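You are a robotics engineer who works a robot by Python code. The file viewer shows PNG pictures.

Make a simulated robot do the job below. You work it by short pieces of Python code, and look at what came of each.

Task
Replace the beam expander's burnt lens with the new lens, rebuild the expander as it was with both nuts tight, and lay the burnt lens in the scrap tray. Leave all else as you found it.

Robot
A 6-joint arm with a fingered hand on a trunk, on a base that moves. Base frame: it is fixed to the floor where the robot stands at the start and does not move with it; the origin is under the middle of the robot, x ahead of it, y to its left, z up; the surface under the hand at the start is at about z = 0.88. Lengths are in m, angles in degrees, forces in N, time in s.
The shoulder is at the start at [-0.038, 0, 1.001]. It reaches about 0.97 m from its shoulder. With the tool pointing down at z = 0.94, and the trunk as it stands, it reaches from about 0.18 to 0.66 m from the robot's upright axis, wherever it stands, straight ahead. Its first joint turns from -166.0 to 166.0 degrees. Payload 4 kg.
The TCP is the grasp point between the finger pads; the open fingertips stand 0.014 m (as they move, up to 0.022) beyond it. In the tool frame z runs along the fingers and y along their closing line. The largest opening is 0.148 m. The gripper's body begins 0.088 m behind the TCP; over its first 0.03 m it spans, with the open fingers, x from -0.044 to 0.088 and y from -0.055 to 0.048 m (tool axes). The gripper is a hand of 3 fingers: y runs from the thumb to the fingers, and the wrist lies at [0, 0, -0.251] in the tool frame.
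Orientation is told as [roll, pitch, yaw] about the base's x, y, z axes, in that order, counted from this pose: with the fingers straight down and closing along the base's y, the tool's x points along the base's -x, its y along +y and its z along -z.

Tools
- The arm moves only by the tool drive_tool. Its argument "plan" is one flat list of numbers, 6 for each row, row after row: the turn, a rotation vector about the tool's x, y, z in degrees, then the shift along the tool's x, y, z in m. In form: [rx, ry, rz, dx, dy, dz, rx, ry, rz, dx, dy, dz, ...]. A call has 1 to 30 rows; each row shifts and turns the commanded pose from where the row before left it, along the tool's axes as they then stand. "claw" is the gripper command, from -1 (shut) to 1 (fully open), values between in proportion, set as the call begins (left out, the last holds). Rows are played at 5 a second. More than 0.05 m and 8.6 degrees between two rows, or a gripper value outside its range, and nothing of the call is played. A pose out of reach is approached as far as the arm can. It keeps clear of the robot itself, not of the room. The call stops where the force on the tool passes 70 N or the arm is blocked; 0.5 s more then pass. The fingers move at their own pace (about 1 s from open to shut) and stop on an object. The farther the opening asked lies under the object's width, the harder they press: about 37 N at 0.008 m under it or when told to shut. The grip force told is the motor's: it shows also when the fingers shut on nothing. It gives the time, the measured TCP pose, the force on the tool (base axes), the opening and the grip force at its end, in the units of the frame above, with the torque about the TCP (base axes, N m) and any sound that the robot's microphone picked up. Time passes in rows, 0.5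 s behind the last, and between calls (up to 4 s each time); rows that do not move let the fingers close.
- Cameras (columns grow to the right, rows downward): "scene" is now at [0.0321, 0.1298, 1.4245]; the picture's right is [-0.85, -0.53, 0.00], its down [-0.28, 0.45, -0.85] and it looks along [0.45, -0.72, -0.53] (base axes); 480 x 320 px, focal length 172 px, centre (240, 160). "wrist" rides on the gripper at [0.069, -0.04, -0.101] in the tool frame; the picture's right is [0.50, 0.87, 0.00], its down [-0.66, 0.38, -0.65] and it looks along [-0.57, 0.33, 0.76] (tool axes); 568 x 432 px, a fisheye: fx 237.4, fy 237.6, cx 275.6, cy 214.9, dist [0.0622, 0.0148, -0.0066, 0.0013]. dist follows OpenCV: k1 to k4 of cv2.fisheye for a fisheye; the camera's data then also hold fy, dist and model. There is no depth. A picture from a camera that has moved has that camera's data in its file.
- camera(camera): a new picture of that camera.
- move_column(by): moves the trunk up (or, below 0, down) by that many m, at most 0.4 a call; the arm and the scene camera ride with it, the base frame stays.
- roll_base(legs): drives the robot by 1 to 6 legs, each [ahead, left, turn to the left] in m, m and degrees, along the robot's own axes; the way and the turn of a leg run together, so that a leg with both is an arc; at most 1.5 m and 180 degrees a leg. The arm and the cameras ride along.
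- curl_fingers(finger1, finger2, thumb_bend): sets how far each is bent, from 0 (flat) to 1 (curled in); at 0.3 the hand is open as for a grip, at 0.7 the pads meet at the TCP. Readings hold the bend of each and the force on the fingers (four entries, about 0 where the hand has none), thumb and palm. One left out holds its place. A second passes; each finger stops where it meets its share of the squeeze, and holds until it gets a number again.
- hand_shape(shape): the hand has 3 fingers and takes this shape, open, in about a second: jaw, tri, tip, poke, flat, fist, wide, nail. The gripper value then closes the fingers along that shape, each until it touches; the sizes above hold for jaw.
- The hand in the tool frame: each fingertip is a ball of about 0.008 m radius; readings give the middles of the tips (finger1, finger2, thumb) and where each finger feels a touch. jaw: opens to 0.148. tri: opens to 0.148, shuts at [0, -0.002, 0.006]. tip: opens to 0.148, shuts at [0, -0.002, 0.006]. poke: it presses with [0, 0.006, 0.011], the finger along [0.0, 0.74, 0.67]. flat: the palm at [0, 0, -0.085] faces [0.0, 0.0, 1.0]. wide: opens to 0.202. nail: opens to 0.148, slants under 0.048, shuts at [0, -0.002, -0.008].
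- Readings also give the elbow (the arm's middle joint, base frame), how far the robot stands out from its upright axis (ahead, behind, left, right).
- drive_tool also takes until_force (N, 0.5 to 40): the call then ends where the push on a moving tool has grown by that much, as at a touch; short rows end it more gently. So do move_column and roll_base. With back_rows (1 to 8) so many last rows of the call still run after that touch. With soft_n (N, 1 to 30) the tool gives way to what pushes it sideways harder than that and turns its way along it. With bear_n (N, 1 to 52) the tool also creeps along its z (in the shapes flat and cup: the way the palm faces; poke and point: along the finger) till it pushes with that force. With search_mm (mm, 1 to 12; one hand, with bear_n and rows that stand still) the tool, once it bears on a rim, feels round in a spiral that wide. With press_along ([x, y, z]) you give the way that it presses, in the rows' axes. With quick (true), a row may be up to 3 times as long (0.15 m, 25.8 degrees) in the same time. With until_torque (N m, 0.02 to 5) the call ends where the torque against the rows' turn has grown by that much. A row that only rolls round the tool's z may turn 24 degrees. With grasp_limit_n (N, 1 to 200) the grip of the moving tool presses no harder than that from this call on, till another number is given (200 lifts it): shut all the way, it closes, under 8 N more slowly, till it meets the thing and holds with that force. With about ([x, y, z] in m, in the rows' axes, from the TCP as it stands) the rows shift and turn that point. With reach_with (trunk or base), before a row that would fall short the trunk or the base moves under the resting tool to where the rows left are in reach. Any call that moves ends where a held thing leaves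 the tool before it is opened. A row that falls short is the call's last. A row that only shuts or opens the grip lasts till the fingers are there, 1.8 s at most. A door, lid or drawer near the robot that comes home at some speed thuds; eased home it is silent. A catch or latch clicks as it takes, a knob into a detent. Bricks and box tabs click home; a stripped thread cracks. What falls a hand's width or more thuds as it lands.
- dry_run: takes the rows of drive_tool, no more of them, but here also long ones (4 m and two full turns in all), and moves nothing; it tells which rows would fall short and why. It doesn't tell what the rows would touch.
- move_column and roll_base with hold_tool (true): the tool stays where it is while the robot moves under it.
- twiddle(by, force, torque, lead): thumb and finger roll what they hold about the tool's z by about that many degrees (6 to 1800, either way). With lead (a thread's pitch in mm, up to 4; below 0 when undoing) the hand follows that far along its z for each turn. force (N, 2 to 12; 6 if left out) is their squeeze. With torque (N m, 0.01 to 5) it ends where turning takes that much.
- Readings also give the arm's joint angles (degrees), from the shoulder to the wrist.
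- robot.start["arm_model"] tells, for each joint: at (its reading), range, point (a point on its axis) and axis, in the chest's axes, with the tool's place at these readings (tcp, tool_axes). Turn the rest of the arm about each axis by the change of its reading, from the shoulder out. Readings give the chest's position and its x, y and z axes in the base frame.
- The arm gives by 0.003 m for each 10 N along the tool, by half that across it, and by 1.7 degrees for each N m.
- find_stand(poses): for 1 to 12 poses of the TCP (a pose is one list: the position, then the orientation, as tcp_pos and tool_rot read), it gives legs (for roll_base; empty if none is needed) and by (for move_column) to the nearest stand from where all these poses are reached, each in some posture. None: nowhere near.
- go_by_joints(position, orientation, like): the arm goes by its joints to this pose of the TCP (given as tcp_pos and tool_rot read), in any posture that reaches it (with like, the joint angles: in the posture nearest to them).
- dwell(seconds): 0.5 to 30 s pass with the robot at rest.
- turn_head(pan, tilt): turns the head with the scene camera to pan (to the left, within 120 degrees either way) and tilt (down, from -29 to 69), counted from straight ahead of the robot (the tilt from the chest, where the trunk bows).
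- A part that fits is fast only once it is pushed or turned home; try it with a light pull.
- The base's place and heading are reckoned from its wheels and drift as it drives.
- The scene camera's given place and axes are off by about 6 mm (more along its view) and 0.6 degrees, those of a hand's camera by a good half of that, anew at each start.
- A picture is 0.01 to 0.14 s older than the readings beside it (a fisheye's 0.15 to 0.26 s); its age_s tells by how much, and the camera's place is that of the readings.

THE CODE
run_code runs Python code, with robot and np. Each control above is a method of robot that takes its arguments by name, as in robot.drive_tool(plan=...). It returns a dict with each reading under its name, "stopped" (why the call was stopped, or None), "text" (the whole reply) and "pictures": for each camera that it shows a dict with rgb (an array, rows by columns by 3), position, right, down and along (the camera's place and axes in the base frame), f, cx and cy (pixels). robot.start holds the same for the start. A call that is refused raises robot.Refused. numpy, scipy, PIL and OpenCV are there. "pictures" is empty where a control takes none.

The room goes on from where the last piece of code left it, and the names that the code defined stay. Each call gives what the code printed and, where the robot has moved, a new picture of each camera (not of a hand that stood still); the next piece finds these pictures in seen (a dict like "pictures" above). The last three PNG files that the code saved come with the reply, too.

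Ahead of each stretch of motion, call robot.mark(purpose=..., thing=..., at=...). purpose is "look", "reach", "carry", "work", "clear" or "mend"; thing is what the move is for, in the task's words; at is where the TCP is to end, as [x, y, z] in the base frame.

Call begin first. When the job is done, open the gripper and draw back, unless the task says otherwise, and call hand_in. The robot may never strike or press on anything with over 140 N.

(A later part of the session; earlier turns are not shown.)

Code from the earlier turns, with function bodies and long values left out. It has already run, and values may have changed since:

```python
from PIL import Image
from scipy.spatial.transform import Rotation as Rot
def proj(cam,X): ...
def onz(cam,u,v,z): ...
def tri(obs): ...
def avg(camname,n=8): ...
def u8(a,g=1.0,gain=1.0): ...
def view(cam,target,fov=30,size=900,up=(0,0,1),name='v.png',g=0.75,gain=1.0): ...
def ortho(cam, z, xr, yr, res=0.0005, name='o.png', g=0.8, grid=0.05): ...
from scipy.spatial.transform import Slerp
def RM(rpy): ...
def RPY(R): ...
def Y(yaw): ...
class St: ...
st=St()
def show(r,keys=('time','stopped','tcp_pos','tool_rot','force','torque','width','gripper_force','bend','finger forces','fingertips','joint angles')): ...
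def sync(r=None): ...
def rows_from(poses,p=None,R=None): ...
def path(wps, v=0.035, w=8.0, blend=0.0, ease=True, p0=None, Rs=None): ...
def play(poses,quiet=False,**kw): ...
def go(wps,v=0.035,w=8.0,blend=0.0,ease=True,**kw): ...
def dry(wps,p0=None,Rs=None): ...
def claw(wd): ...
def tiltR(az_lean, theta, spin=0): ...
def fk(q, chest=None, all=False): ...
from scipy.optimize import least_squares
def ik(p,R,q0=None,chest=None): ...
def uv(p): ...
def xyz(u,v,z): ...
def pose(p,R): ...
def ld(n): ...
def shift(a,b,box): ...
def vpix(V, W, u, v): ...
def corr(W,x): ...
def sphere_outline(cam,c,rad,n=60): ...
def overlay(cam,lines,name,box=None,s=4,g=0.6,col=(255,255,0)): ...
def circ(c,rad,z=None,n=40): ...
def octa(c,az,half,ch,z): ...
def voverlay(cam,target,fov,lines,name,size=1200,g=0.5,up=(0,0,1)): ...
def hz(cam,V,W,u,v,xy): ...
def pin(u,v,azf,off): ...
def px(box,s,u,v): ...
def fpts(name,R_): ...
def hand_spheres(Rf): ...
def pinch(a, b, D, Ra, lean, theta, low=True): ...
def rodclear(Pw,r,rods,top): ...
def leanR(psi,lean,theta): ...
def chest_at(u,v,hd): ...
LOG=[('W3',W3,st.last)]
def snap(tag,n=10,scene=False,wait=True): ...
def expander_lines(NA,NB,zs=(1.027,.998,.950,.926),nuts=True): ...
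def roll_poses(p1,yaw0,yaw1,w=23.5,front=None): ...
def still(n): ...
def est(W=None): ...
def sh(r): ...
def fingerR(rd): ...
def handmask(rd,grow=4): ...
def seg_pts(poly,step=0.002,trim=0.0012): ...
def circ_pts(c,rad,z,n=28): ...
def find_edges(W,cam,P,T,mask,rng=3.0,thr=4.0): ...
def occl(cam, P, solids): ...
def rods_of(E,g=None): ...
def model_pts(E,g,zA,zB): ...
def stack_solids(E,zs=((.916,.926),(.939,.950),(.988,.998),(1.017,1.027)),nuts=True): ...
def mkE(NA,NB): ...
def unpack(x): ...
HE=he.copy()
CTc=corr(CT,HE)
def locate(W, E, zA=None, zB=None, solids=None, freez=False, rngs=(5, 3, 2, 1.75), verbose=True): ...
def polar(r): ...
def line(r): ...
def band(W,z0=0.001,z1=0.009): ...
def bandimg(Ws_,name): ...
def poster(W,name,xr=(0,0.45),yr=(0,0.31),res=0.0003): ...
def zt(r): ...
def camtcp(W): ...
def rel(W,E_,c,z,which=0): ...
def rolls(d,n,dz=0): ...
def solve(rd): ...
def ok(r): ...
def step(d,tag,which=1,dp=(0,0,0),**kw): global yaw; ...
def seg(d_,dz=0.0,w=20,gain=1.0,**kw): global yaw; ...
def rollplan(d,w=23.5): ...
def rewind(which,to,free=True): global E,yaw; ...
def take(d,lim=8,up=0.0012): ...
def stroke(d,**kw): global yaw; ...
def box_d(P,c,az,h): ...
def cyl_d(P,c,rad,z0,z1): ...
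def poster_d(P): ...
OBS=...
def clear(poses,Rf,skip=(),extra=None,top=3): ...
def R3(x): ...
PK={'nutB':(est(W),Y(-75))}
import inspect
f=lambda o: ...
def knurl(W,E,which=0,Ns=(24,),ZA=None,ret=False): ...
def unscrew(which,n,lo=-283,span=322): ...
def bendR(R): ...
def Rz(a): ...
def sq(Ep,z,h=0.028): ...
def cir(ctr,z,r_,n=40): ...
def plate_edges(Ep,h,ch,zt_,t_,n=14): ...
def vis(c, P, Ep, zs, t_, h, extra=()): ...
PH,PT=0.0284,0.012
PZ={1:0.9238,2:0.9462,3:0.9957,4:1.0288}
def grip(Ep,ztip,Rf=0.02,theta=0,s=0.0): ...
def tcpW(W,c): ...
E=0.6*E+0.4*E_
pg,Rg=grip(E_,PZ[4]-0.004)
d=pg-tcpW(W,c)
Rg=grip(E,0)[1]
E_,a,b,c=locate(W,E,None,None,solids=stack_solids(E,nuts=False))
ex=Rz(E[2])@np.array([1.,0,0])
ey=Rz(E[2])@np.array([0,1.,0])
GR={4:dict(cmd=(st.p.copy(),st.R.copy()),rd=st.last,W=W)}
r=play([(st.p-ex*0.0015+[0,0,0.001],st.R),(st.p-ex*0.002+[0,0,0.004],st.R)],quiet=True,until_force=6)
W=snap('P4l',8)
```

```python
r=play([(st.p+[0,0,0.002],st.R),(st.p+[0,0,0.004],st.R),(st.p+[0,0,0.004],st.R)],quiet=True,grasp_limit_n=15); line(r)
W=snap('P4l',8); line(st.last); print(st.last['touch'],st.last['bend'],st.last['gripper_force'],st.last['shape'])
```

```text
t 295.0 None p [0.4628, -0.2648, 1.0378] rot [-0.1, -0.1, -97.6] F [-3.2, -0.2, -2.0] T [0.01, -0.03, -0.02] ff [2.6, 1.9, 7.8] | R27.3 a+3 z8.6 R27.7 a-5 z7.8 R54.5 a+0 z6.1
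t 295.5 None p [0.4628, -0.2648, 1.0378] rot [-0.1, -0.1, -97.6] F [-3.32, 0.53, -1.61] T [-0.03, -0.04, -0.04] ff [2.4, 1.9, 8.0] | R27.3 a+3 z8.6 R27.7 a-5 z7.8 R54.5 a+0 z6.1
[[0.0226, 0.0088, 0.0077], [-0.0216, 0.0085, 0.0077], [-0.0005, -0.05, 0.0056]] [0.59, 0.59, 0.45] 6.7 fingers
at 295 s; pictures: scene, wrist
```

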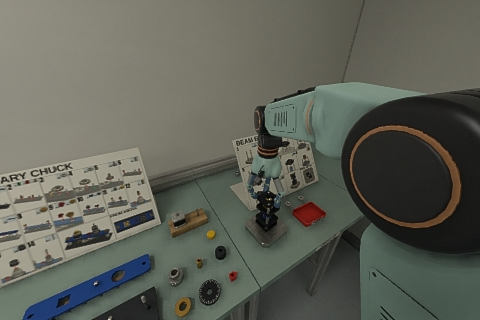

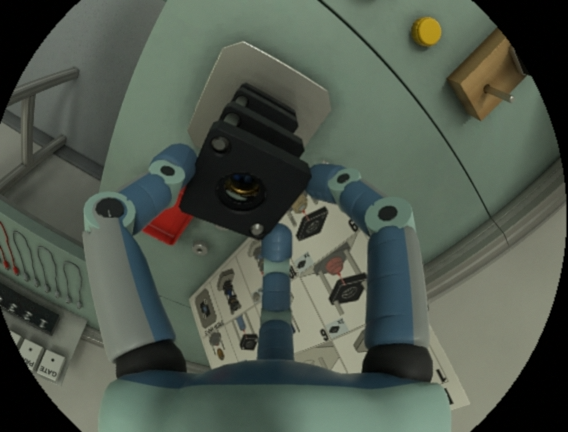

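```python
r=robot.curl_fingers(finger1=bendR(0.016),finger2=bendR(0.016)); st.last=r; line(r); print(r['bend'],r.get('touch'))
W=snap('P4l',8); line(st.last); print(st.last['touch'],st.last['bend'],st.last['gripper_force'],st.last['shape'])
```

```text
t 296.3 None p [0.4642, -0.2644, 1.0392] rot [0.0, -0.1, -97.6] F [-2.6, 0.21, -1.16] T [-0.01, 0.0, 0.0] ff [3.4, 3.2, 8.8] | R23.7 a+6 z8.1 R24.7 a-5 z8.4 R55.8 a-0 z6.0
[0.61, 0.61, 0.45] [[0.0195, 0.0078, 0.0078], [-0.0203, 0.0087, 0.0081], [-0.0004, -0.0499, 0.0058]]
t 296.8 None p [0.4642, -0.2645, 1.0393] rot [0.0, -0.1, -97.6] F [-2.02, 0.2, -0.46] T [0.0, 0.0, -0.03] ff [3.4, 3.2, 8.8] | R23.7 a+6 z8.1 R24.7 a-5 z8.4 R55.8 a-0 z6.0
[[0.019, 0.0085, 0.0087], [-0.0198, 0.0082, 0.0081], [-0.0003, -0.0497, 0.006]] [0.61, 0.61, 0.45] 8.0 fingers
at 297 s; pictures: scene, wrist
```

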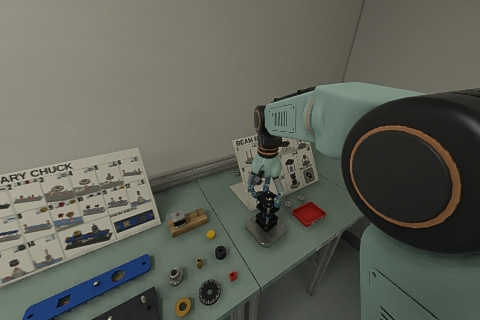

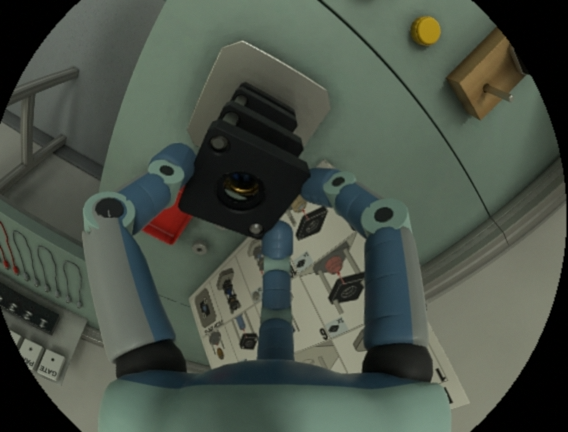

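```python
r=play([(st.p-ex*0.0007+[0,0,z],st.R) for z in (0.004,0.010,0.016,0.022,0.026)],quiet=True,until_force=5); line(r)
W=snap('P4o',10); line(st.last); print(st.last['touch'])
E_,a,b,c=locate(W,E,None,None,solids=stack_solids(E,nuts=False))
voverlay(c,np.r_[E_[:2],1.03],50,[],'a.png',size=1000,g=0.4)
Wv=[l for l in LOG if l[0]=='A0'][-1][1]
Wl=[l for l in LOG if l[0]=='leftB'][-1][1]
o1=ortho(corr(Wv,HE),0.881,(0.15,0.6),(-0.8,-0.3),res=0.0008,name=None); o2=ortho(corr(Wl,HE),0.881,(0.15,0.6),(-0.8,-0.3),res=0.0008,name=None)
Image.fromarray(np.hstack([o1,o2])).save('b.png')
for u,v in((.42,-.45),(.41,-.555),(.525,-.47)):
    p=xyz(u+.025,v,0.895); q,e=ik(p,Y(-104.6)); print(u,v,np.round(p,3),np.round(q,0),round(e,2))
```

```text
t 298.3 None p [0.4646, -0.2639, 1.0643] rot [0.0, -0.1, -97.6] F [0.0, 0.5, -0.7] T [-0.01, -0.03, -0.01] ff [3.6, 3.9, 7.4] | R24.3 a+4 z7.9 R24.7 a-5 z8.4 R54.9 a+0 z5.7
t 298.8 None p [0.4646, -0.2639, 1.0641] rot [0.0, -0.1, -97.5] F [-0.02, 0.3, -1.3] T [-0.03, -0.05, 0.0] ff [3.5, 3.8, 7.4] | R24.3 a+4 z7.9 R24.7 a-5 z8.4 R54.9 a+0 z5.7
[[0.0206, 0.0078, 0.0083], [-0.0201, 0.0082, 0.0086], [-0.0002, -0.0501, 0.0059]]
E [ 0.4415 -0.2606 -7.5313] dz,tilt [-0.07  0.01 -0.01] zA,zB None None n 69
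0.42 -0.45 [ 0.317 -0.548  0.895] [ 52.  29.   0.  82.  10.  62. -56.] 0.0
0.41 -0.555 [ 0.281 -0.647  0.895] [ 58.  44.   0.  58.  10.  73. -61.] 0.0
0.525 -0.47 [ 0.414 -0.593  0.895] [ 45.  44.   0.  54.   8.  75. -47.] 0.0
at 299 s; pictures: scene, wrist, a.png, b.png
```

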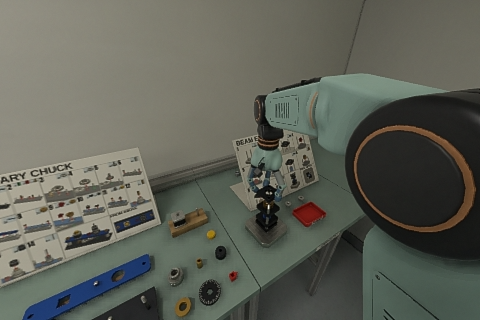

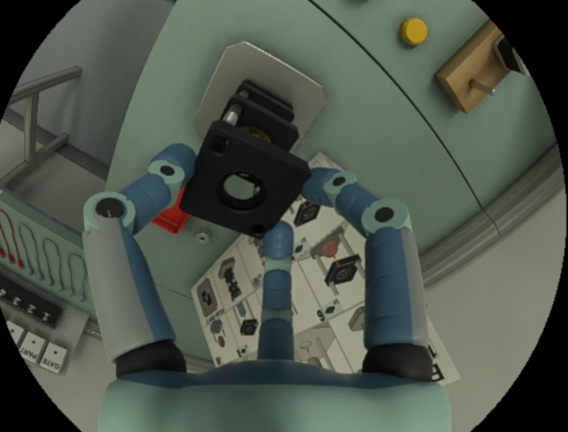

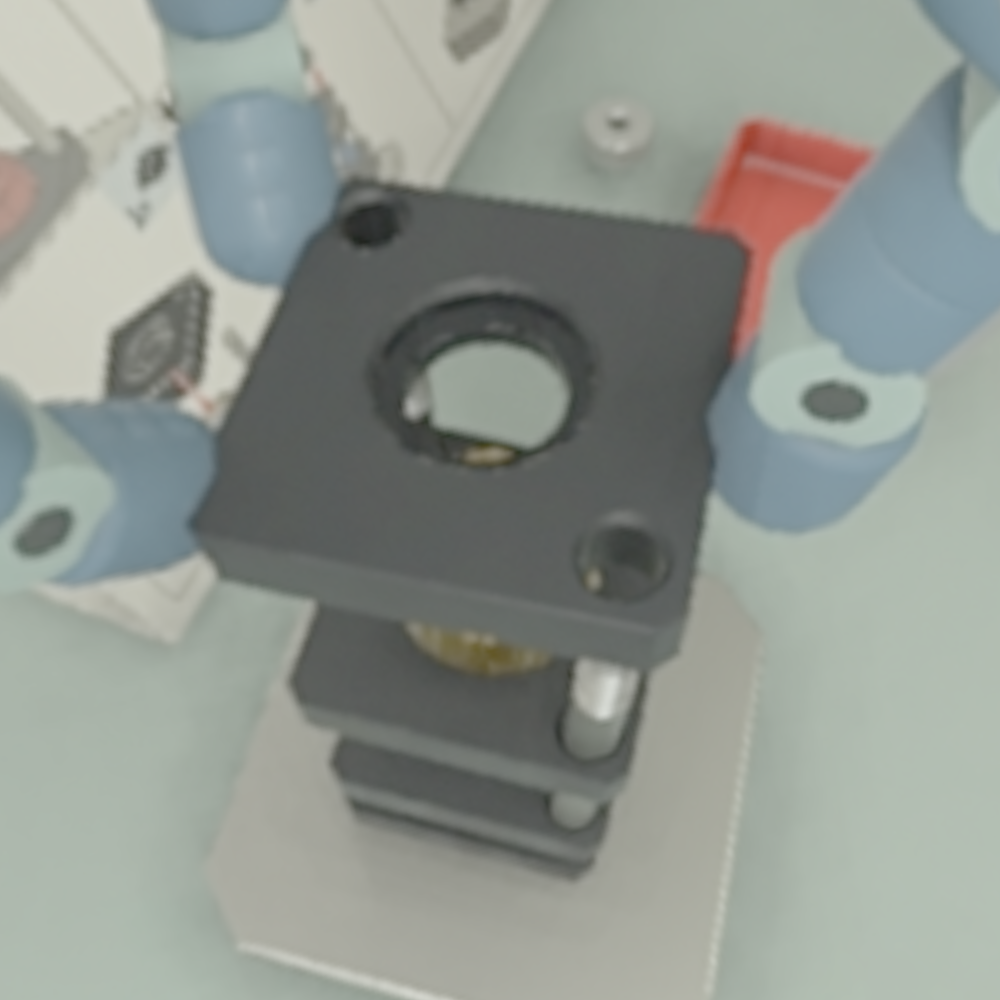

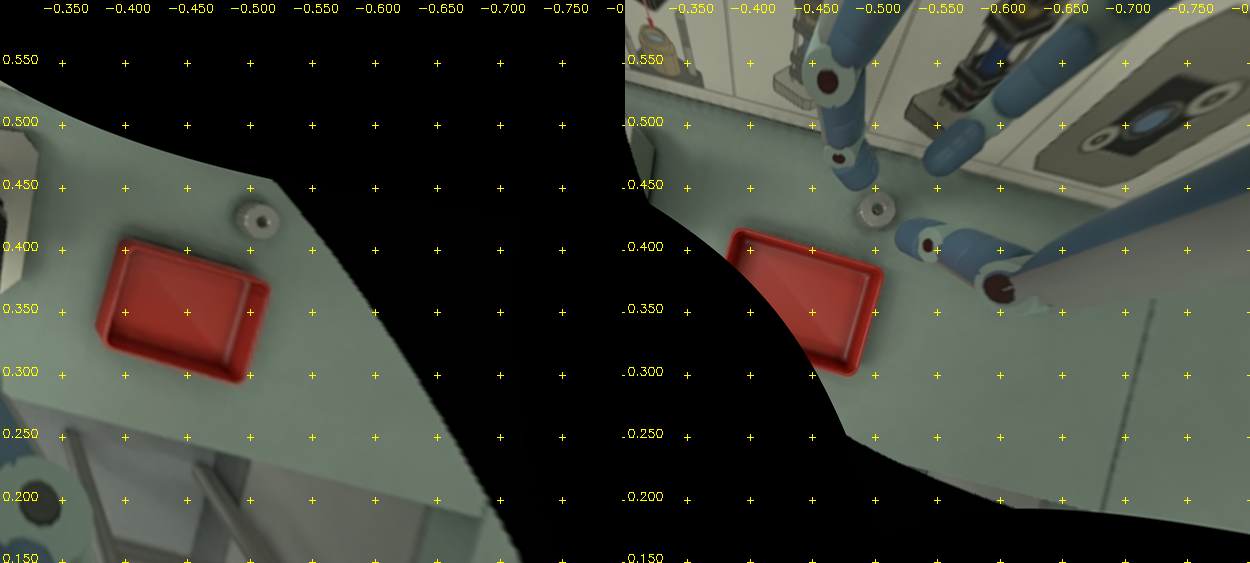

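```python
def plate_model():
    # plate frame: origin at the middle of its top face, z up; returns edge points, tangents, tags
    P=[];T=[];tg=[]
    for z,nm in((0,'t'),(-PT,'b')):
        o=octa([0,0],0,PH,.003,z)
        for k in(1,3,5,7):
            a,b=o[k],o[k+1]
            for s_ in np.linspace(.04,.96,22): P.append(a+(b-a)*s_); T.append((b-a)/np.linalg.norm(b-a)); tg.append(nm+str(k))
    return np.array(P),np.array(T),np.array(tg)
PM=plate_model(); NRM={'1':[0,1,0],'3':[-1,0,0],'5':[0,-1,0],'7':[1,0,0]}
def platefit(W,cam,p0,R0_,part=0.0,rngs=(6,4,2.5,1.75),tiltsd=2.0,zsd=2.0,verbose=True,extra=None):
    mk=handmask(W['rd'],grow=2); x=np.zeros(6); P,T,tg=PM
    def pose(x): return p0+x[:3]/1e3,Rot.from_rotvec(np.radians(x[3:])).as_matrix()@R0_
    for rng in rngs:
        p,R=pose(x); cl=R.T@(cam['position']-p); v=np.ones(len(P),bool)
        for i,t in enumerate(tg):
            if t[0]=='b': v[i]=np.dot(NRM[t[1]],cl-P[i])>0.02
            elif 0<np.dot(NRM[t[1]],cl-P[i])<0.012: v[i]=False
        if part:
            for z in np.linspace(0.001,part,20):
                Q=P+(cl-P)*((z-P[:,2])/(cl[2]-P[:,2]))[:,None]; v&=np.hypot(*Q[:,:2].T)>0.0165
        if extra is not None: v&=extra(P@R.T+p)
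        q,n=find_edges(W,cam,P@R.T+p,T@R.T,mk,rng,thr=3); k=v&~np.isnan(q[:,0])
        def res(x):
            p,R=pose(x); e=((proj(cam,P[k]@R.T+p)-q[k])*n[k]).sum(1)
            return np.r_[np.sign(e)*np.sqrt(np.log1p((e/.4)**2))*.5,x[:2]/10,x[2]/zsd,x[3:5]/tiltsd,x[5]/10]
        s=least_squares(res,x); x=s.x
    p,R=pose(x); e=((proj(cam,P[k]@R.T+p)-q[k])*n[k]).sum(1)
    if verbose: print('plate p',np.round(p,4),'rpy',np.round(Rot.from_matrix(R).as_euler('xyz',degrees=True),2),'n',k.sum(),'med',round(np.median(np.abs(e)),2),'x',np.round(x,1))
    return p,R
def plate_lines(p,R):
    L=[octa([0,0],0,PH,.003,0)@R.T+p,(octa([0,0],0,PH,.003,-PT)@R.T+p,(255,0,0))]
    for c_,r_ in(((-.0208,.0208),.0056),((.0208,-.0208),.0056),((0,0),.0135)): L.append((circ(c_,r_,0)@R.T+p,(0,255,255)))
    return L
def toolpose(W,c):
    Rc=np.array([c['right'],c['down'],c['along']]).T; Rct=np.array([CTc['right'],CTc['down'],CTc['along']]).T
    R=Rc@Rct.T; return c['position']-R@CTc['position'],R
tp,tR=toolpose(W,c); print(tp,tcpW(W,c),RPY(tR))
p0=np.r_[E_[:2],tp[2]-0.003]
p,R=platefit(W,c,p0,Rz(E_[2])); print('in tool',np.round(tR.T@(p-tp),4),'rel to E mm',np.round(Rz(E_[2]).T@(p-p0)*1e3,1))
voverlay(c,np.r_[E_[:2],1.03],50,plate_lines(p,R),'a.png',size=1000,g=0.4)
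for tag in('P4g','P4c'):
    Wq=[l for l in LOG if l[0]==tag][-1][1]; Eq,_,_,cq=locate(Wq,E,None,None,solids=stack_solids(E,nuts=False))
    pq,Rq=platefit(Wq,cq,np.r_[Eq[:2],PZ[4]],Rz(Eq[2])); a_,b_=toolpose(Wq,cq); print('in tool',np.round(b_.T@(pq-a_),4))
```

```text
[ 0.46407701 -0.26288193  1.0636826 ] [ 0.4640679  -0.26289928  1.06370237] [ -0.11710037  -0.11200507 -97.50562446]
plate p [ 0.4432 -0.2602  1.0622] rpy [ 1.67  2.79 -7.  ] n 80 med 0.13 x [1.7 0.4 1.5 2.  2.6 0.5]
in tool [-0.0001 -0.021   0.0016] rel to E mm [1.7 0.6 1.5]
E [ 0.4417 -0.2619 -7.6191] dz,tilt [-0.38  0.02 -0.  ] zA,zB None None n 68
plate p [ 0.4424 -0.2618  1.0299] rpy [ 1.57  0.45 -7.79] n 97 med 0.14 x [ 0.7  0.1  1.1  1.6  0.2 -0.2]
in tool [-0.0001 -0.023   0.0005]
E [ 0.4419 -0.2613 -7.5617] dz,tilt [-0.18  0.01 -0.  ] zA,zB None None n 70
plate p [ 0.4428 -0.2611  1.0301] rpy [ 1.02  2.32 -7.62] n 81 med 0.14 x [ 1.   0.2  1.3  1.3  2.2 -0.1]
in tool [-0.0001 -0.0214  0.0004]
at 299 s; pictures: a.png
```

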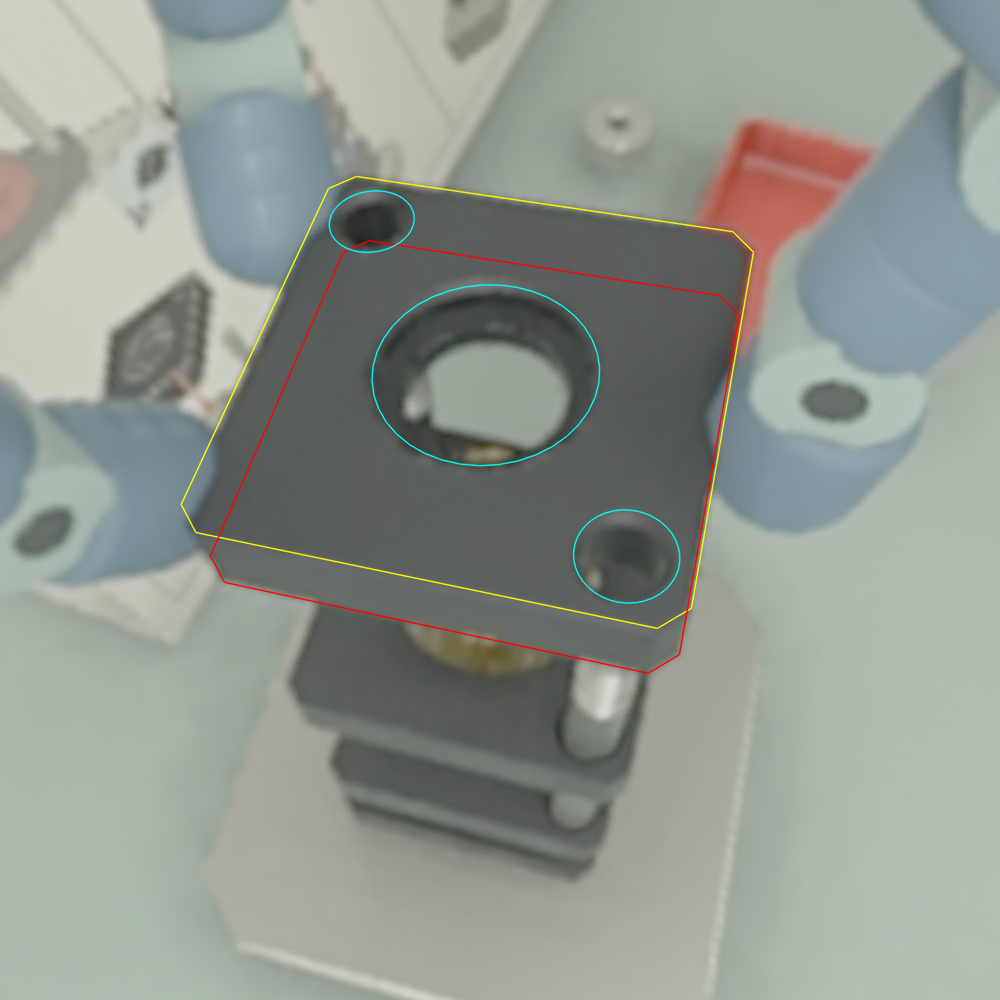

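```python
def Ry(a): return Rot.from_euler('y',a,degrees=True).as_matrix()
def Rx(a): return Rot.from_euler('x',a,degrees=True).as_matrix()
def toolfor(pp,az,H):
    R=Rz(az)@H[1].T; return np.asarray(pp)-R@H[0],R
def heldpts(H,part=0.0):
    g=np.linspace(-.024,.024,7); P=[[a,b,-.006] for a in g for b in g]; r=[.006]*len(P)
    for z in np.arange(0.0,part-0.008,0.006): P.append([0,0,z]); r.append(.014)
    return np.array(P)@H[1].T+H[0],np.array(r)
H4=(np.array([0,-0.021,0.002]),Y(-90).T@Ry(2.3))
ZTB=0.881
PP={4:(xyz(.412,-.452,ZTB+PT),-59.6),3:(xyz(.53,-.467,ZTB+PT),-14.6),2:(xyz(.41,-.553,ZTB+PT),-14.6)}
pt,Rt=toolfor(*PP[4],H4); print(pt,RPY(Rt))
mid=Slerp([0,1],Rot.from_matrix([st.R,Rt]))
wps=[(st.p+[-0.02,-0.09,0.008],mid(0.25).as_matrix()),(pt+[0,0,0.075],mid(0.95).as_matrix()),(pt+[0,0,0.012],Rt)]
ps=path(wps,v=0.03,w=7,blend=0.9); print(len(ps)); clear(ps,dict(f1=.024,f2=.024,th=.056),extra=heldpts(H4),top=6)
robot.mark(purpose='carry',thing='top plate of the beam expander',at=list(pt))
r=play(ps)
W=snap('P4p',8); line(st.last)
```

```text
[ 0.29533836 -0.55928609  0.89584116] [   2.3    0.  -149.6]
16
clearance: [('table', 8.6, 15, 'th'), ('rodB', 14.6, 0, 'held'), ('rodA', 17.0, 0, 'held'), ('stack', 23.6, 0, 'held'), ('tray', 31.7, 15, 'held'), ('poster', 120.1, 15, 'f1')]
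time=302.4 | stopped=None | tcp_pos=[0.295, -0.5613, 0.9096] | tool_rot=[2.2, -0.4, -149.4] | force=[0.3, -0.2, -0.8] | torque=[0.01, -0.02, -0.03] | width=0.0573 | gripper_force=7.7 | bend=[0.61, 0.6, 0.45] | finger forces=[3.5, 3.8, 0.1, 0.0, 7.4, 0.0] | fingertips=[[0.0201, 0.0136, 0.0079], [-0.0202, 0.0143, 0.0084], [0.0002, -0.0549, 0.0057]] | joint angles=[54.7, 28.2, 0.0, 82.7, 10.6, 60.7, -14.5]
   >> ['touch: [[0.0201, 0.0087, 0.0076], [-0.0196, 0.0083, 0.0085], [0.0004, -0.0499, 0.0069]]', "joints allow a turn about the tool's z of: [180.0, -150.0]"]
   cmd-meas mm [ 0.3  2.  -1.8] deg [ 0.12 -0.4  -0.2 ]
t 302.9 None p [0.2951, -0.5612, 0.91] rot [2.2, -0.4, -149.3] F [0.17, 0.23, -0.94] T [-0.03, -0.03, -0.02] ff [3.5, 3.8, 7.4] | R24.3 a+4 z7.9 R24.7 a-5 z8.4 R54.9 a+0 z5.7
at 303 s; pictures: scene, wrist
```

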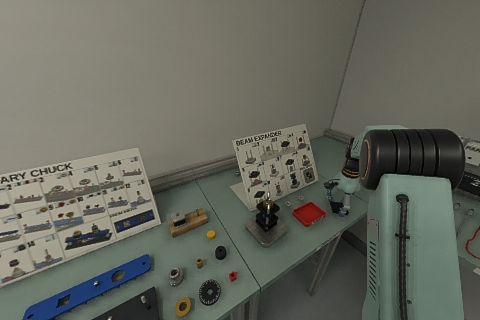

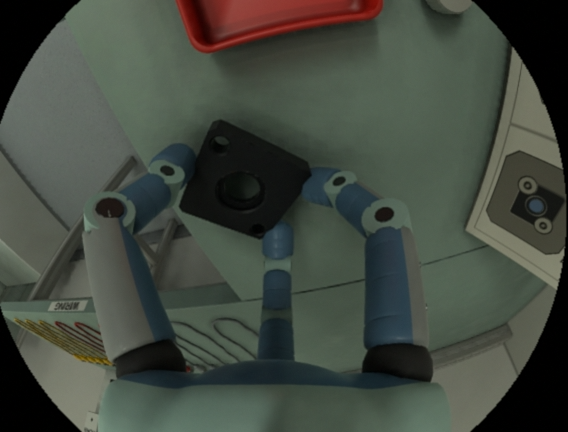

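```python
r=play([(st.p+[0,0,-z],st.R) for z in(0.008,0.0115,0.014,0.0165,0.019)],until_force=2.5)
W=snap('P4d',8); line(st.last)
```

```text
time=304.3 | stopped=stopped in row 4: the force on the tool changed by as much as was asked; the commanded pose now lies on the row's line, as far along as the tool got | tcp_pos=[0.2948, -0.563, 0.8969] | tool_rot=[2.2, -0.4, -149.3] | force=[0.8, 0.0, 1.5] | torque=[-0.01, -0.01, 0.0] | width=0.0571 | gripper_force=8.4 | bend=[0.61, 0.61, 0.45] | finger forces=[4.4, 4.6, 0.0, 0.0, 7.7, 0.1] | fingertips=[[0.0201, 0.0136, 0.0079], [-0.0202, 0.0143, 0.0084], [0.0002, -0.0549, 0.0057]] | joint angles=[54.6, 28.9, 0.0, 83.4, 10.8, 59.2, -14.8]
   >> ['touch: [[0.0204, 0.008, 0.0095], [-0.0197, 0.0092, 0.0088], [0.0002, -0.0501, 0.006]]', "joints allow a turn about the tool's z of: [180.0, -150.0]", "stopped in row 4: the force on the tool changed by as much as was asked; the commanded pose now lies on the row's line, as far along as the tool got"]
   cmd-meas mm [0. 0. 0.] deg [0. 0. 0.]
t 304.8 None p [0.2948, -0.563, 0.8969] rot [2.2, -0.4, -149.3] F [-0.12, 0.04, 0.5] T [-0.04, -0.03, 0.01] ff [4.3, 4.6, 7.7] | R24.3 a+4 z7.9 R24.7 a-5 z8.4 R54.9 a+0 z5.7
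at 305 s; pictures: scene, wrist
```

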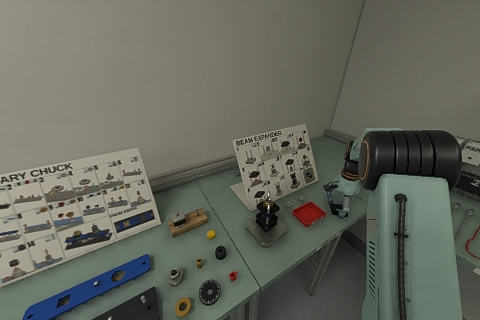

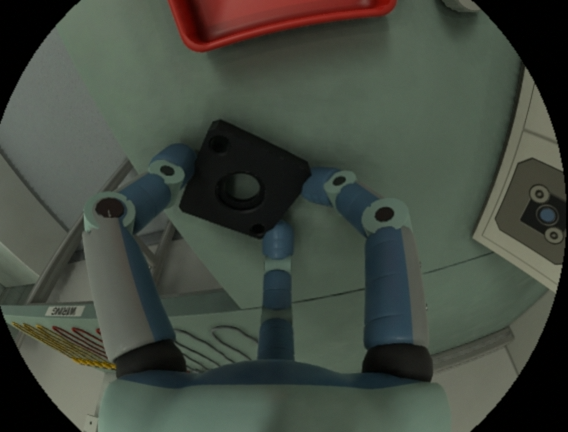

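```python
PK['P4']=dict(tcp=np.array(st.last['tcp_pos']),cam=camtcp(W),R=st.R.copy())
robot.mark(purpose='clear',thing='top plate of the beam expander',at=list(st.p+[0,0,0.05]))
r=robot.curl_fingers(finger1=bendR(0.029),finger2=bendR(0.029),thumb_bend=bendR(0.064)); st.last=r; line(r)
W=snap('P4r',10); line(st.last)
cw=corr(W,HE); p,R=platefit(W,cw,PP[4][0],Rz(PP[4][1]),tiltsd=0.3,zsd=3); a_,b_=toolpose(W,cw); print('in tool',np.round(b_.T@(p-a_),4),a_)
PK['P4'].update(p=p,Rp=R)
voverlay(cw,p,50,plate_lines(p,R),'a.png',size=800,g=0.4)
```

```text
t 305.9 None p [0.2948, -0.563, 0.8968] rot [2.2, -0.4, -149.3] F [-0.21, -0.02, 0.23] T [0.0, 0.02, -0.02] ff [0.1, 0.0, 0.0] | R28.5 a+3 z7.1 R28.5 a-3 z7.5 R68.1 a+0 z6.3
t 306.4 None p [0.2948, -0.5631, 0.8967] rot [2.2, -0.4, -149.3] F [-0.07, -0.37, -0.12] T [0.01, 0.0, 0.01] ff [0.0, 0.1, 0.0] | R28.3 a+1 z8.0 R28.5 a-3 z7.5 R68.1 a+0 z6.3
plate p [ 0.283  -0.544   0.8931] rpy [  0.22  -0.08 -58.75] n 79 med 0.14 x [-1.8 -2.7  0.1  0.  -0.2  0.8]
in tool [ 0.0001 -0.0214  0.0031] [ 0.29377634 -0.56232317  0.89697322]
at 306 s; pictures: scene, wrist, a.png
```

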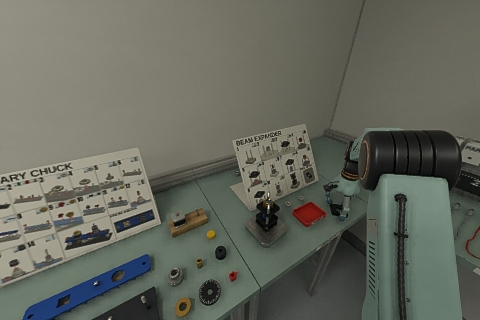

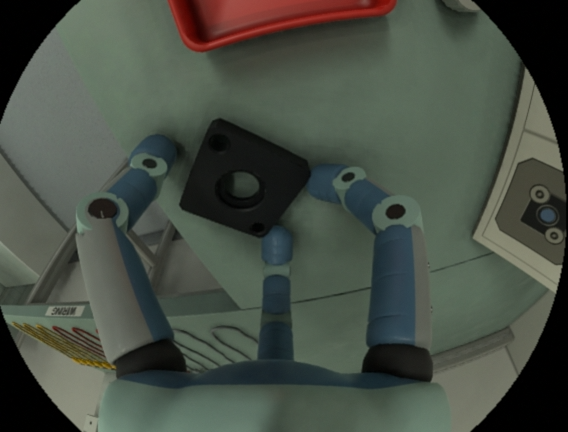

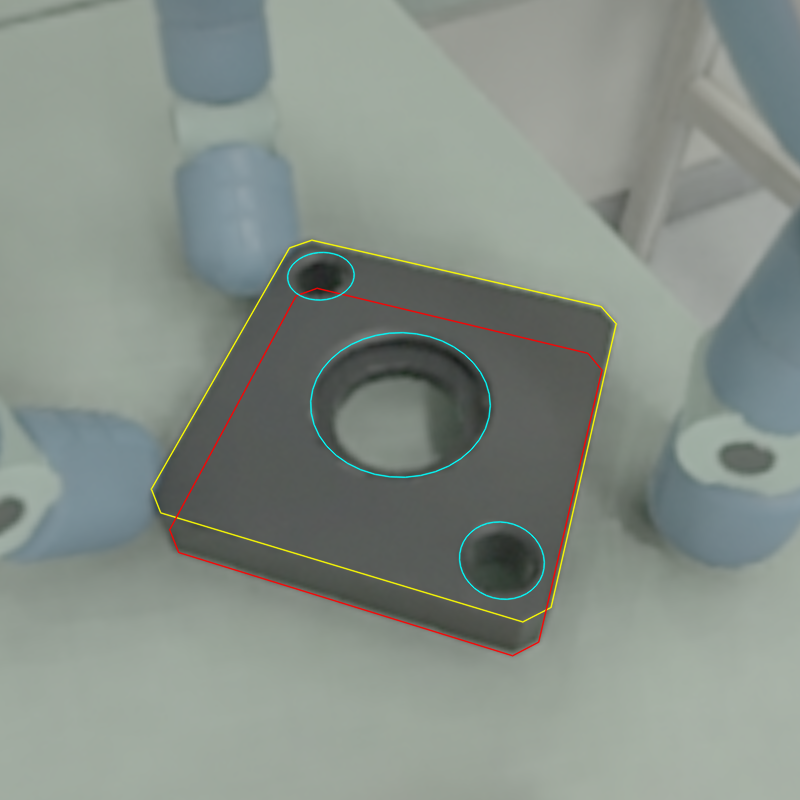

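```python
pg,Rg=grip(E,PZ[3]-0.004)
back=st.R@np.array([0,1.,0]); back[2]=0
mid=Slerp([0,1],Rot.from_matrix([st.R,Rg]))
wps=[(st.p+back*0.003+[0,0,0.02],st.R),(st.p+[0.02,0.03,0.09],mid(0.15).as_matrix()),(pg+[-0.02,-0.085,0.078],mid(0.8).as_matrix()),(pg+[0,0,0.075],Rg),(pg+[0,0,0.02],Rg)]
ps=path(wps,v=0.03,w=7,blend=0.7); print(len(ps)); 
OBS['stack']=lambda P: box_d(P,np.r_[E[:2],0.95],R3(E[2]),np.array([PH,PH,0.046])) if False else np.full(len(P),1.0)
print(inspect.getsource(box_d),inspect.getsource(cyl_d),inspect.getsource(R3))
```

```text
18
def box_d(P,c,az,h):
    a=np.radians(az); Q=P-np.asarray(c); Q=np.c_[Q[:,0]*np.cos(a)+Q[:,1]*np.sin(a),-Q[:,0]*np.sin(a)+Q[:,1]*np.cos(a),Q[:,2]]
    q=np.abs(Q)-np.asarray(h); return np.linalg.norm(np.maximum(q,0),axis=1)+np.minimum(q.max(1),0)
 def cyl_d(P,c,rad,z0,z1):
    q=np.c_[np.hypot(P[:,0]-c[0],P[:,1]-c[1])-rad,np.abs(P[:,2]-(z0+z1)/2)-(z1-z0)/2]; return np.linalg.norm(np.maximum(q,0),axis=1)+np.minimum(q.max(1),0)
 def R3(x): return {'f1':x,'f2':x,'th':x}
at 306 s; pictures: none, as the robot has not moved
```

```python
PART={3:0.026,2:0.043,1:0.016,4:0.0}
def setobs(n):
    # n = highest plate on the rods
    A,B=rods_of(E); e=E.copy()
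    OBS['rodA']=lambda P: cyl_d(P,A,.004,.9,1.038); OBS['rodB']=lambda P: cyl_d(P,B,.004,.9,1.038)
    OBS['base']=lambda P: box_d(P,np.r_[e[:2],.892],e[2],[.06,.06,.0115])
    if n>0:
        OBS['stack']=lambda P: box_d(P,np.r_[e[:2],(PZ[n]+.912)/2],e[2],[PH,PH,(PZ[n]-.912)/2])
        OBS['part']=lambda P: cyl_d(P,e,.0135,.9,PZ[n]+PART[n])
    else: OBS.pop('stack',None); OBS.pop('part',None)
def parked(k,p,az,part):
    OBS[k]=lambda P: np.minimum(box_d(P,np.r_[p[:2],p[2]-PT/2],az,[PH,PH,PT/2]),cyl_d(P,p,.0135,p[2]-PT,p[2]+part))
setobs(3); parked('P4',PK['P4']['p'],-58.75,0)
OBS['nuts']=lambda P: np.minimum(cyl_d(P,PK['nutA'][0],.0125,.88,.896),cyl_d(P,PK['nutB'][0],.0125,.88,.896))
clear(ps[1:],dict(f1=.029,f2=.029,th=.068),top=6)
robot.mark(purpose='reach',thing='third plate with the gold lens',at=list(pg))
r=play(ps)
W=snap('P3h',10); line(st.last)
def look(W,n):
    zs=[(PZ[i]-PT,PZ[i]) for i in range(1,n+1)]
    return locate(W,E,None,None,solids=stack_solids(E,zs=zs,nuts=False)+([(E,0,.016,.905,PZ[n]+PART[n],True)] if n else [(E,0,.016,.905,.925,True)]))
E_,a,b,c=look(W,3)
p,R=platefit(W,c,np.r_[E_[:2],PZ[3]],Rz(E_[2]),part=PART[3],tiltsd=0.3,rngs=(3,2,1.75))
voverlay(c,p,55,plate_lines(p,R)+[(circ(E_,.013,PZ[3]+.021),(0,255,0))],'a.png',size=1000,g=0.45)
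print(np.round((grip(E_,PZ[3]-0.004)[0]-tcpW(W,c))*1e3,1))
```

```text
clearance: [('rodB', 7.1, 16, 'f2'), ('stack', 11.4, 16, 'f1'), ('rodA', 16.4, 16, 'th'), ('part', 20.8, 16, 'th'), ('P4', 31.1, 0, 'f1'), ('table', 37.4, 0, 'th')]
time=310.4 | stopped=None | tcp_pos=[0.468, -0.2627, 1.0173] | tool_rot=[0.1, -0.3, -97.8] | force=[-0.2, 0.0, -1.0] | torque=[-0.02, 0.02, -0.01] | width=0.0714 | gripper_force=0.1 | bend=[0.58, 0.58, 0.4] | finger forces=[0.0, 0.1, 0.0, 0.0, 0.0, 0.1] | fingertips=[[0.0262, 0.0153, 0.0059], [-0.0257, 0.0149, 0.0062], [0.0, -0.0667, 0.0055]] | joint angles=[17.2, 3.1, 0.0, 96.9, 3.4, 69.0, -25.3]
   >> ["joints allow a turn about the tool's z of: [190.0, -140.0]"]
   cmd-meas mm [-1.2 -0.6  0.4] deg [0.31 0.06 0.21]
t 310.9 None p [0.468, -0.2629, 1.0177] rot [0.2, -0.3, -97.8] F [0.05, 0.19, -0.18] T [0.01, 0.01, 0.0] ff [0.0, 0.0, 0.1] | R30.3 a+0 z5.9 R29.7 a-0 z6.2 R66.7 a+0 z5.5
E [ 0.4406 -0.2613 -7.5726] dz,tilt [-0.22  0.01 -0.  ] zA,zB None None n 66
plate p [ 0.4412 -0.2616  0.9997] rpy [ 0.22 -0.   -8.08] n 89 med 0.15 x [ 0.6 -0.4  4.   0.2 -0.  -0.5]
[ -0.8  -1.6 -19.8]
at 311 s; pictures: scene, wrist, a.png
```

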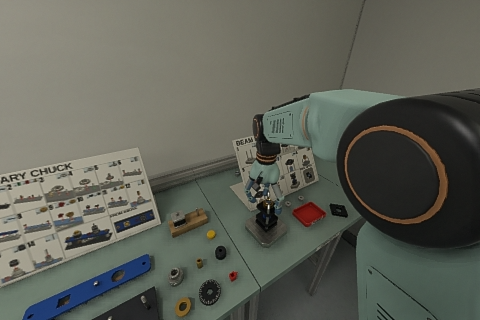

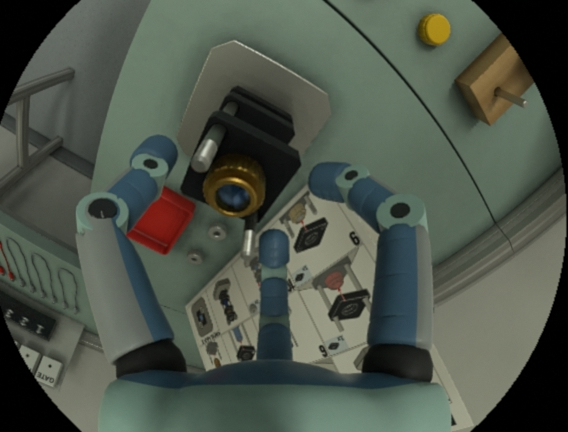

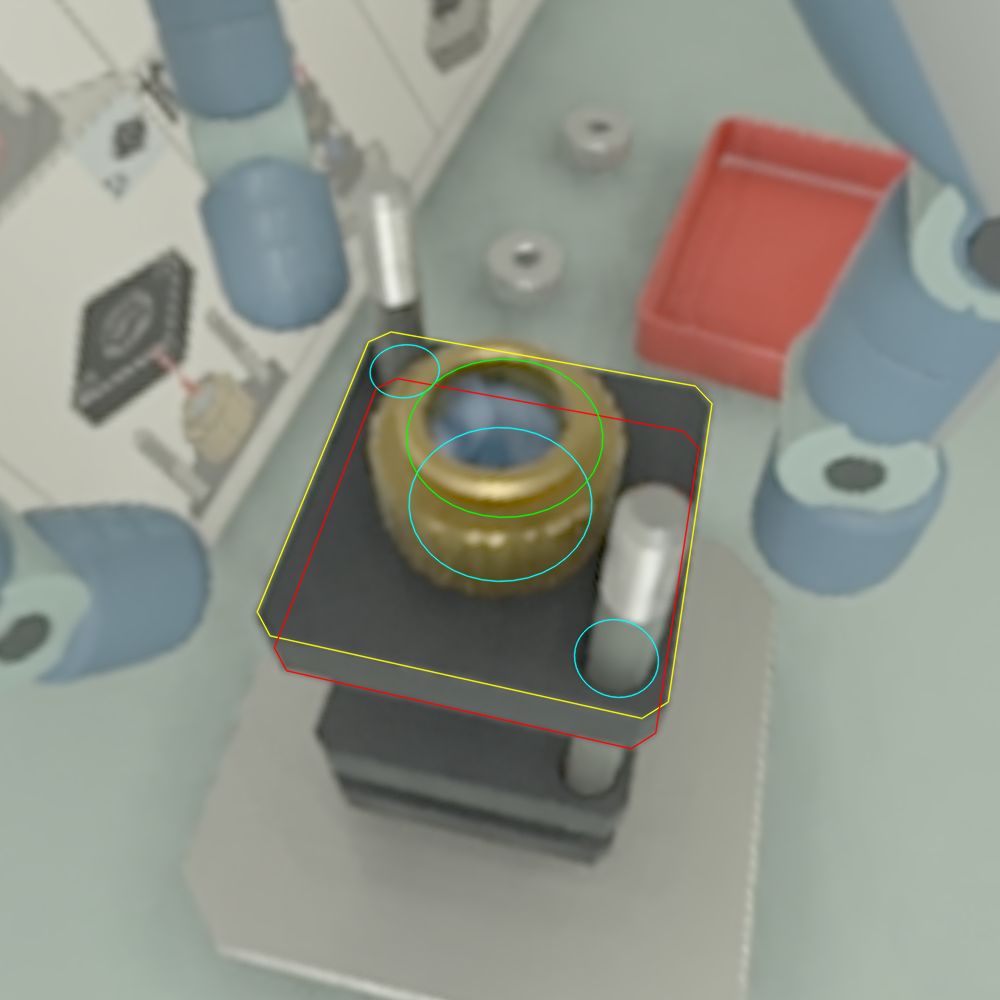

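```python
PZ[3]=0.999
def ontarget(W,c,p,az,Rf=0.02,theta=0,s=0.0,dz=0.0043):
    pg,Rg=grip(np.r_[p[:2],az],p[2]-dz,Rf,theta,s); return pg-tcpW(W,c),Rg
d,Rg=ontarget(W,c,p,E[2]); print(np.round(d*1e3,1))
r=go([(st.p+d*[0.8,0.8,1],Rg)],v=0.010,quiet=True); line(r)
W=snap('P3g',10); E_,a,b,c=look(W,3)
p,R=platefit(W,c,np.r_[E_[:2],PZ[3]],Rz(E_[2]),part=PART[3],tiltsd=0.3,rngs=(3,2,1.75)); d,_=ontarget(W,c,p,E[2]); print('left over (E frame)',np.round(Rz(E[2]).T@d*1e3,1))
```

```text
[ -0.2  -2.  -16.1]
t 312.1 None p [0.4668, -0.2639, 1.0011] rot [0.2, -0.3, -97.8] F [0.7, 0.2, -0.3] T [-0.03, -0.03, 0.08] ff [0.0, 0.1, 0.0] | R30.3 a+0 z5.9 R29.7 a-0 z6.2 R66.7 a+0 z5.5
E [ 0.4423 -0.2623 -7.5497] dz,tilt [ 0.3  -0.01 -0.01] zA,zB None None n 64
plate p [ 0.4424 -0.2628  0.9986] rpy [ 0.32 -0.03 -8.2 ] n 84 med 0.31 x [ 0.1 -0.5 -0.4  0.3 -0.1 -0.7]
left over (E frame) [ 0.7 -0.9 -0.4]
at 313 s; pictures: scene, wrist
```

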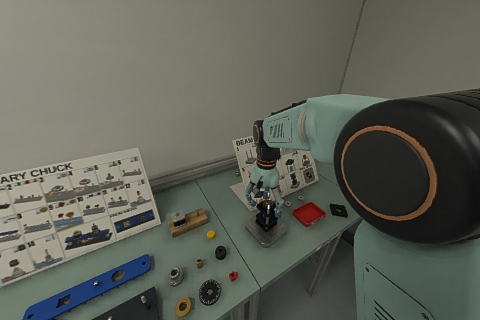

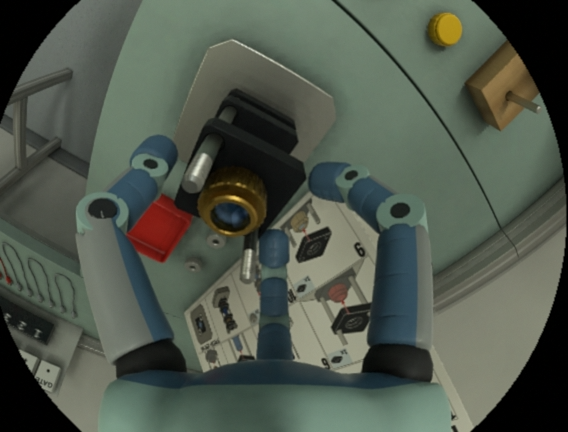

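```python
r=robot.curl_fingers(finger1=bendR(0.0096),finger2=bendR(0.0096),thumb_bend=bendR(0.0555)); st.last=r; line(r); print(r['bend'],r.get('touch'))
W=snap('P3c',10); line(st.last); print(st.last['touch'])
E_,a,b,c=look(W,3)
p,R=platefit(W,c,np.r_[E_[:2],PZ[3]],Rz(E_[2]),part=PART[3],rngs=(3,2,1.75)); a_,b_=toolpose(W,c); print('in tool',np.round(b_.T@(p-a_),4))
```

```text
t 313.8 None p [0.4667, -0.2647, 1.0025] rot [0.2, -0.3, -97.8] F [-1.09, 0.18, 0.5] T [-0.03, -0.01, 0.0] ff [2.8, 3.2, 8.2] | R22.4 a+3 z11.2 R22.1 a-3 z10.7 R56.6 a-0 z5.4
[0.61, 0.61, 0.44] [[0.0187, 0.0061, 0.0099], [-0.0189, 0.0062, 0.0107], [0.0001, -0.0516, 0.0061]]
t 314.3 None p [0.4667, -0.2646, 1.0024] rot [0.2, -0.3, -97.8] F [-2.52, 0.59, 1.71] T [0.07, 0.01, 0.03] ff [2.9, 3.2, 8.5] | R21.1 a+4 z10.6 R22.1 a-3 z10.7 R56.6 a-0 z5.4
[[0.0175, 0.0066, 0.0097], [-0.0182, 0.0064, 0.0104], [0.0002, -0.0519, 0.0059]]
E [ 0.442  -0.2618 -7.5998] dz,tilt [-0.28  0.01  0.  ] zA,zB None None n 66
plate p [ 0.4427 -0.2619  0.9997] rpy [ 1.06  2.18 -7.77] n 60 med 0.13 x [ 0.6 -0.   0.7  1.3  2.  -0.2]
in tool [-0.0005 -0.0232  0.0022]
at 314 s; pictures: scene, wrist
```

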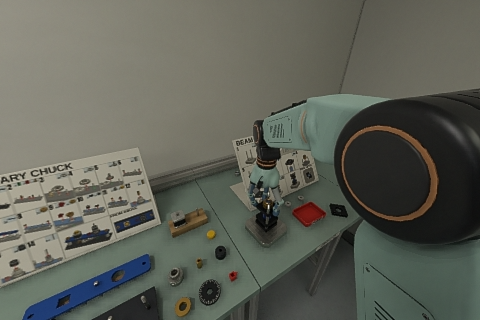

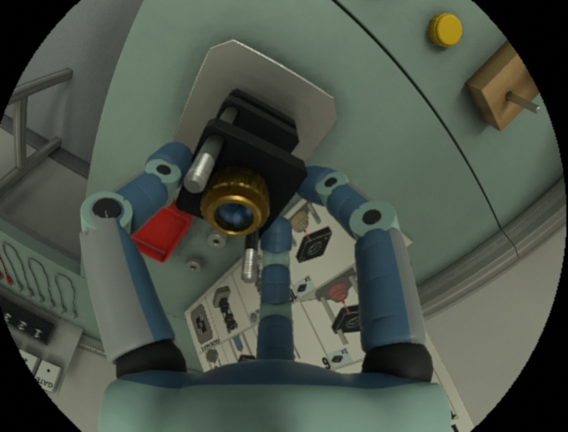

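```python
def pivot(p,R,ctr,Q): return ctr+Q@(p-ctr),Q@R
GR[3]=dict(cmd=(st.p.copy(),st.R.copy()),rd=st.last,W=W)
robot.mark(purpose='carry',thing='third plate with the gold lens',at=list(toolfor(*PP[3],H4)[0]))
ctr=st.p+st.R@np.array([0,-0.0232,0.008])
ps=[]
for z,a in((0.001,1.0),(0.004,2.3),(0.009,3.3),(0.015,3.5)):
    p_,R_=pivot(st.p,st.R,ctr,Rot.from_rotvec(-ey*np.radians(a)).as_matrix()); ps.append((p_-ex*0.001+[0,0,z],R_))
r=play(ps,quiet=True,until_force=7); line(r)
W=snap('P3l',10); line(st.last); print(st.last['touch'])
def seeheld(W,n,below,guess):
    E_,a,b,c=look(W,below); a_,b_=toolpose(W,c)
    p,R=platefit(W,c,a_+b_@guess[0],b_@guess[1],part=PART[n],rngs=(4,3,2,1.75),tiltsd=3); 
    Hh=(b_.T@(p-a_),b_.T@R); print('in tool',np.round(Hh[0],4),np.round(Rot.from_matrix(Y(-90)@Hh[1]).as_euler('xyz',degrees=True),1),'rel E',np.round(Rz(E_[2]).T@(p-np.r_[E_[:2],p[2]])*1e3,1))
    return E_,c,p,R,Hh
E_,c,p,R,H3=seeheld(W,3,3,(np.array([0,-0.023,0.003]),Y(-90).T@Ry(4)))
```

```text
t 315.7 None p [0.464, -0.2632, 1.0178] rot [3.8, -0.3, -97.6] F [-2.1, -1.6, -1.8] T [-0.05, -0.02, 0.05] ff [2.8, 3.6, 8.1] | R22.7 a+8 z11.2 R22.8 a-2 z11.2 R56.6 a-0 z5.4
t 316.2 None p [0.4641, -0.2632, 1.0177] rot [3.8, -0.3, -97.6] F [-1.88, -1.85, -1.64] T [-0.04, -0.02, 0.1] ff [2.9, 3.5, 8.2] | R22.7 a+8 z11.2 R22.8 a-2 z11.2 R56.6 a-0 z5.4
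[[0.0182, 0.0061, 0.0104], [-0.0181, 0.0061, 0.0113], [-0.0001, -0.0522, 0.0055]]
E [ 0.4419 -0.262  -7.4738] dz,tilt [-0.13  0.01  0.  ] zA,zB None None n 68
plate p [ 0.4421 -0.2612  1.0142] rpy [ 0.78 -0.59 -7.84] n 62 med 0.1 x [ 0.1 -0.8  0.5  0.9 -1.1 -0.2]
in tool [-0.0007 -0.0228  0.0025] [ 1.   3.  -0.2] rel E [0.1 0.8 0. ]
at 316 s; pictures: scene, wrist
```

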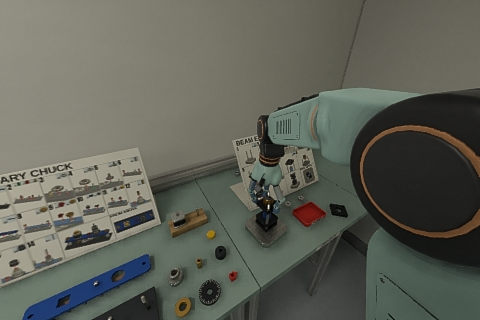

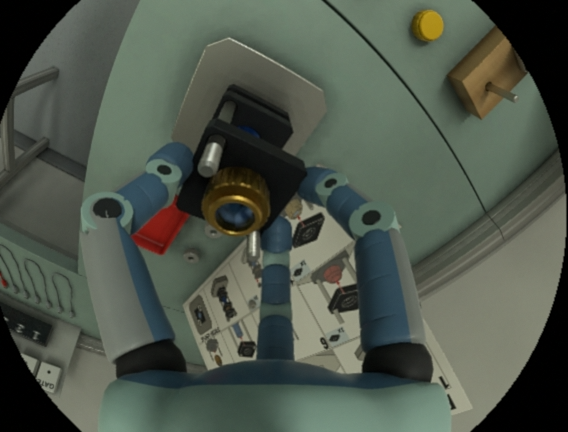

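```python
r=play([(st.p+np.array([-0.0008,-0.001,0])*min(1,z/0.015)+[0,0,z],st.R) for z in(0.006,0.015,0.025,0.035,0.046)],quiet=True,until_force=6); line(r)
W=snap('P3o',10); line(st.last); print(st.last['touch'])
E_,c,p,R,H3=seeheld(W,3,2,H3)
voverlay(c,p-[0,0,0.03],60,plate_lines(p,R),'a.png',size=1000,g=0.45)
```

```text
t 318.4 None p [0.4639, -0.2646, 1.065] rot [3.6, -0.2, -97.7] F [0.1, -0.6, -0.9] T [0.01, -0.01, 0.02] ff [3.4, 3.9, 7.4] | R22.7 a+8 z11.2 R21.5 a-7 z11.0 R56.6 a-0 z5.4
t 318.9 None p [0.464, -0.2645, 1.0648] rot [3.6, -0.2, -97.7] F [-0.22, 0.33, -1.17] T [-0.05, -0.02, -0.01] ff [3.4, 4.0, 7.4] | R22.7 a+8 z11.2 R21.5 a-7 z11.0 R56.6 a-0 z5.4
[[0.0181, 0.0074, 0.0116], [-0.0178, 0.0065, 0.0112], [0.0, -0.0508, 0.0068]]
E [ 0.4413 -0.2611 -7.5181] dz,tilt [-0.69  0.03  0.01] zA,zB None None n 85
plate p [ 0.4411 -0.2624  1.0618] rpy [ 0.93 -0.69 -7.93] n 61 med 0.1 x [ 0.5  0.1 -0.3  0.1 -0.1  0.1]
in tool [-0.0006 -0.0224  0.0028] [ 1.1  3.  -0.1] rel E [-0.  -1.3  0. ]
at 319 s; pictures: scene, wrist, a.png
```

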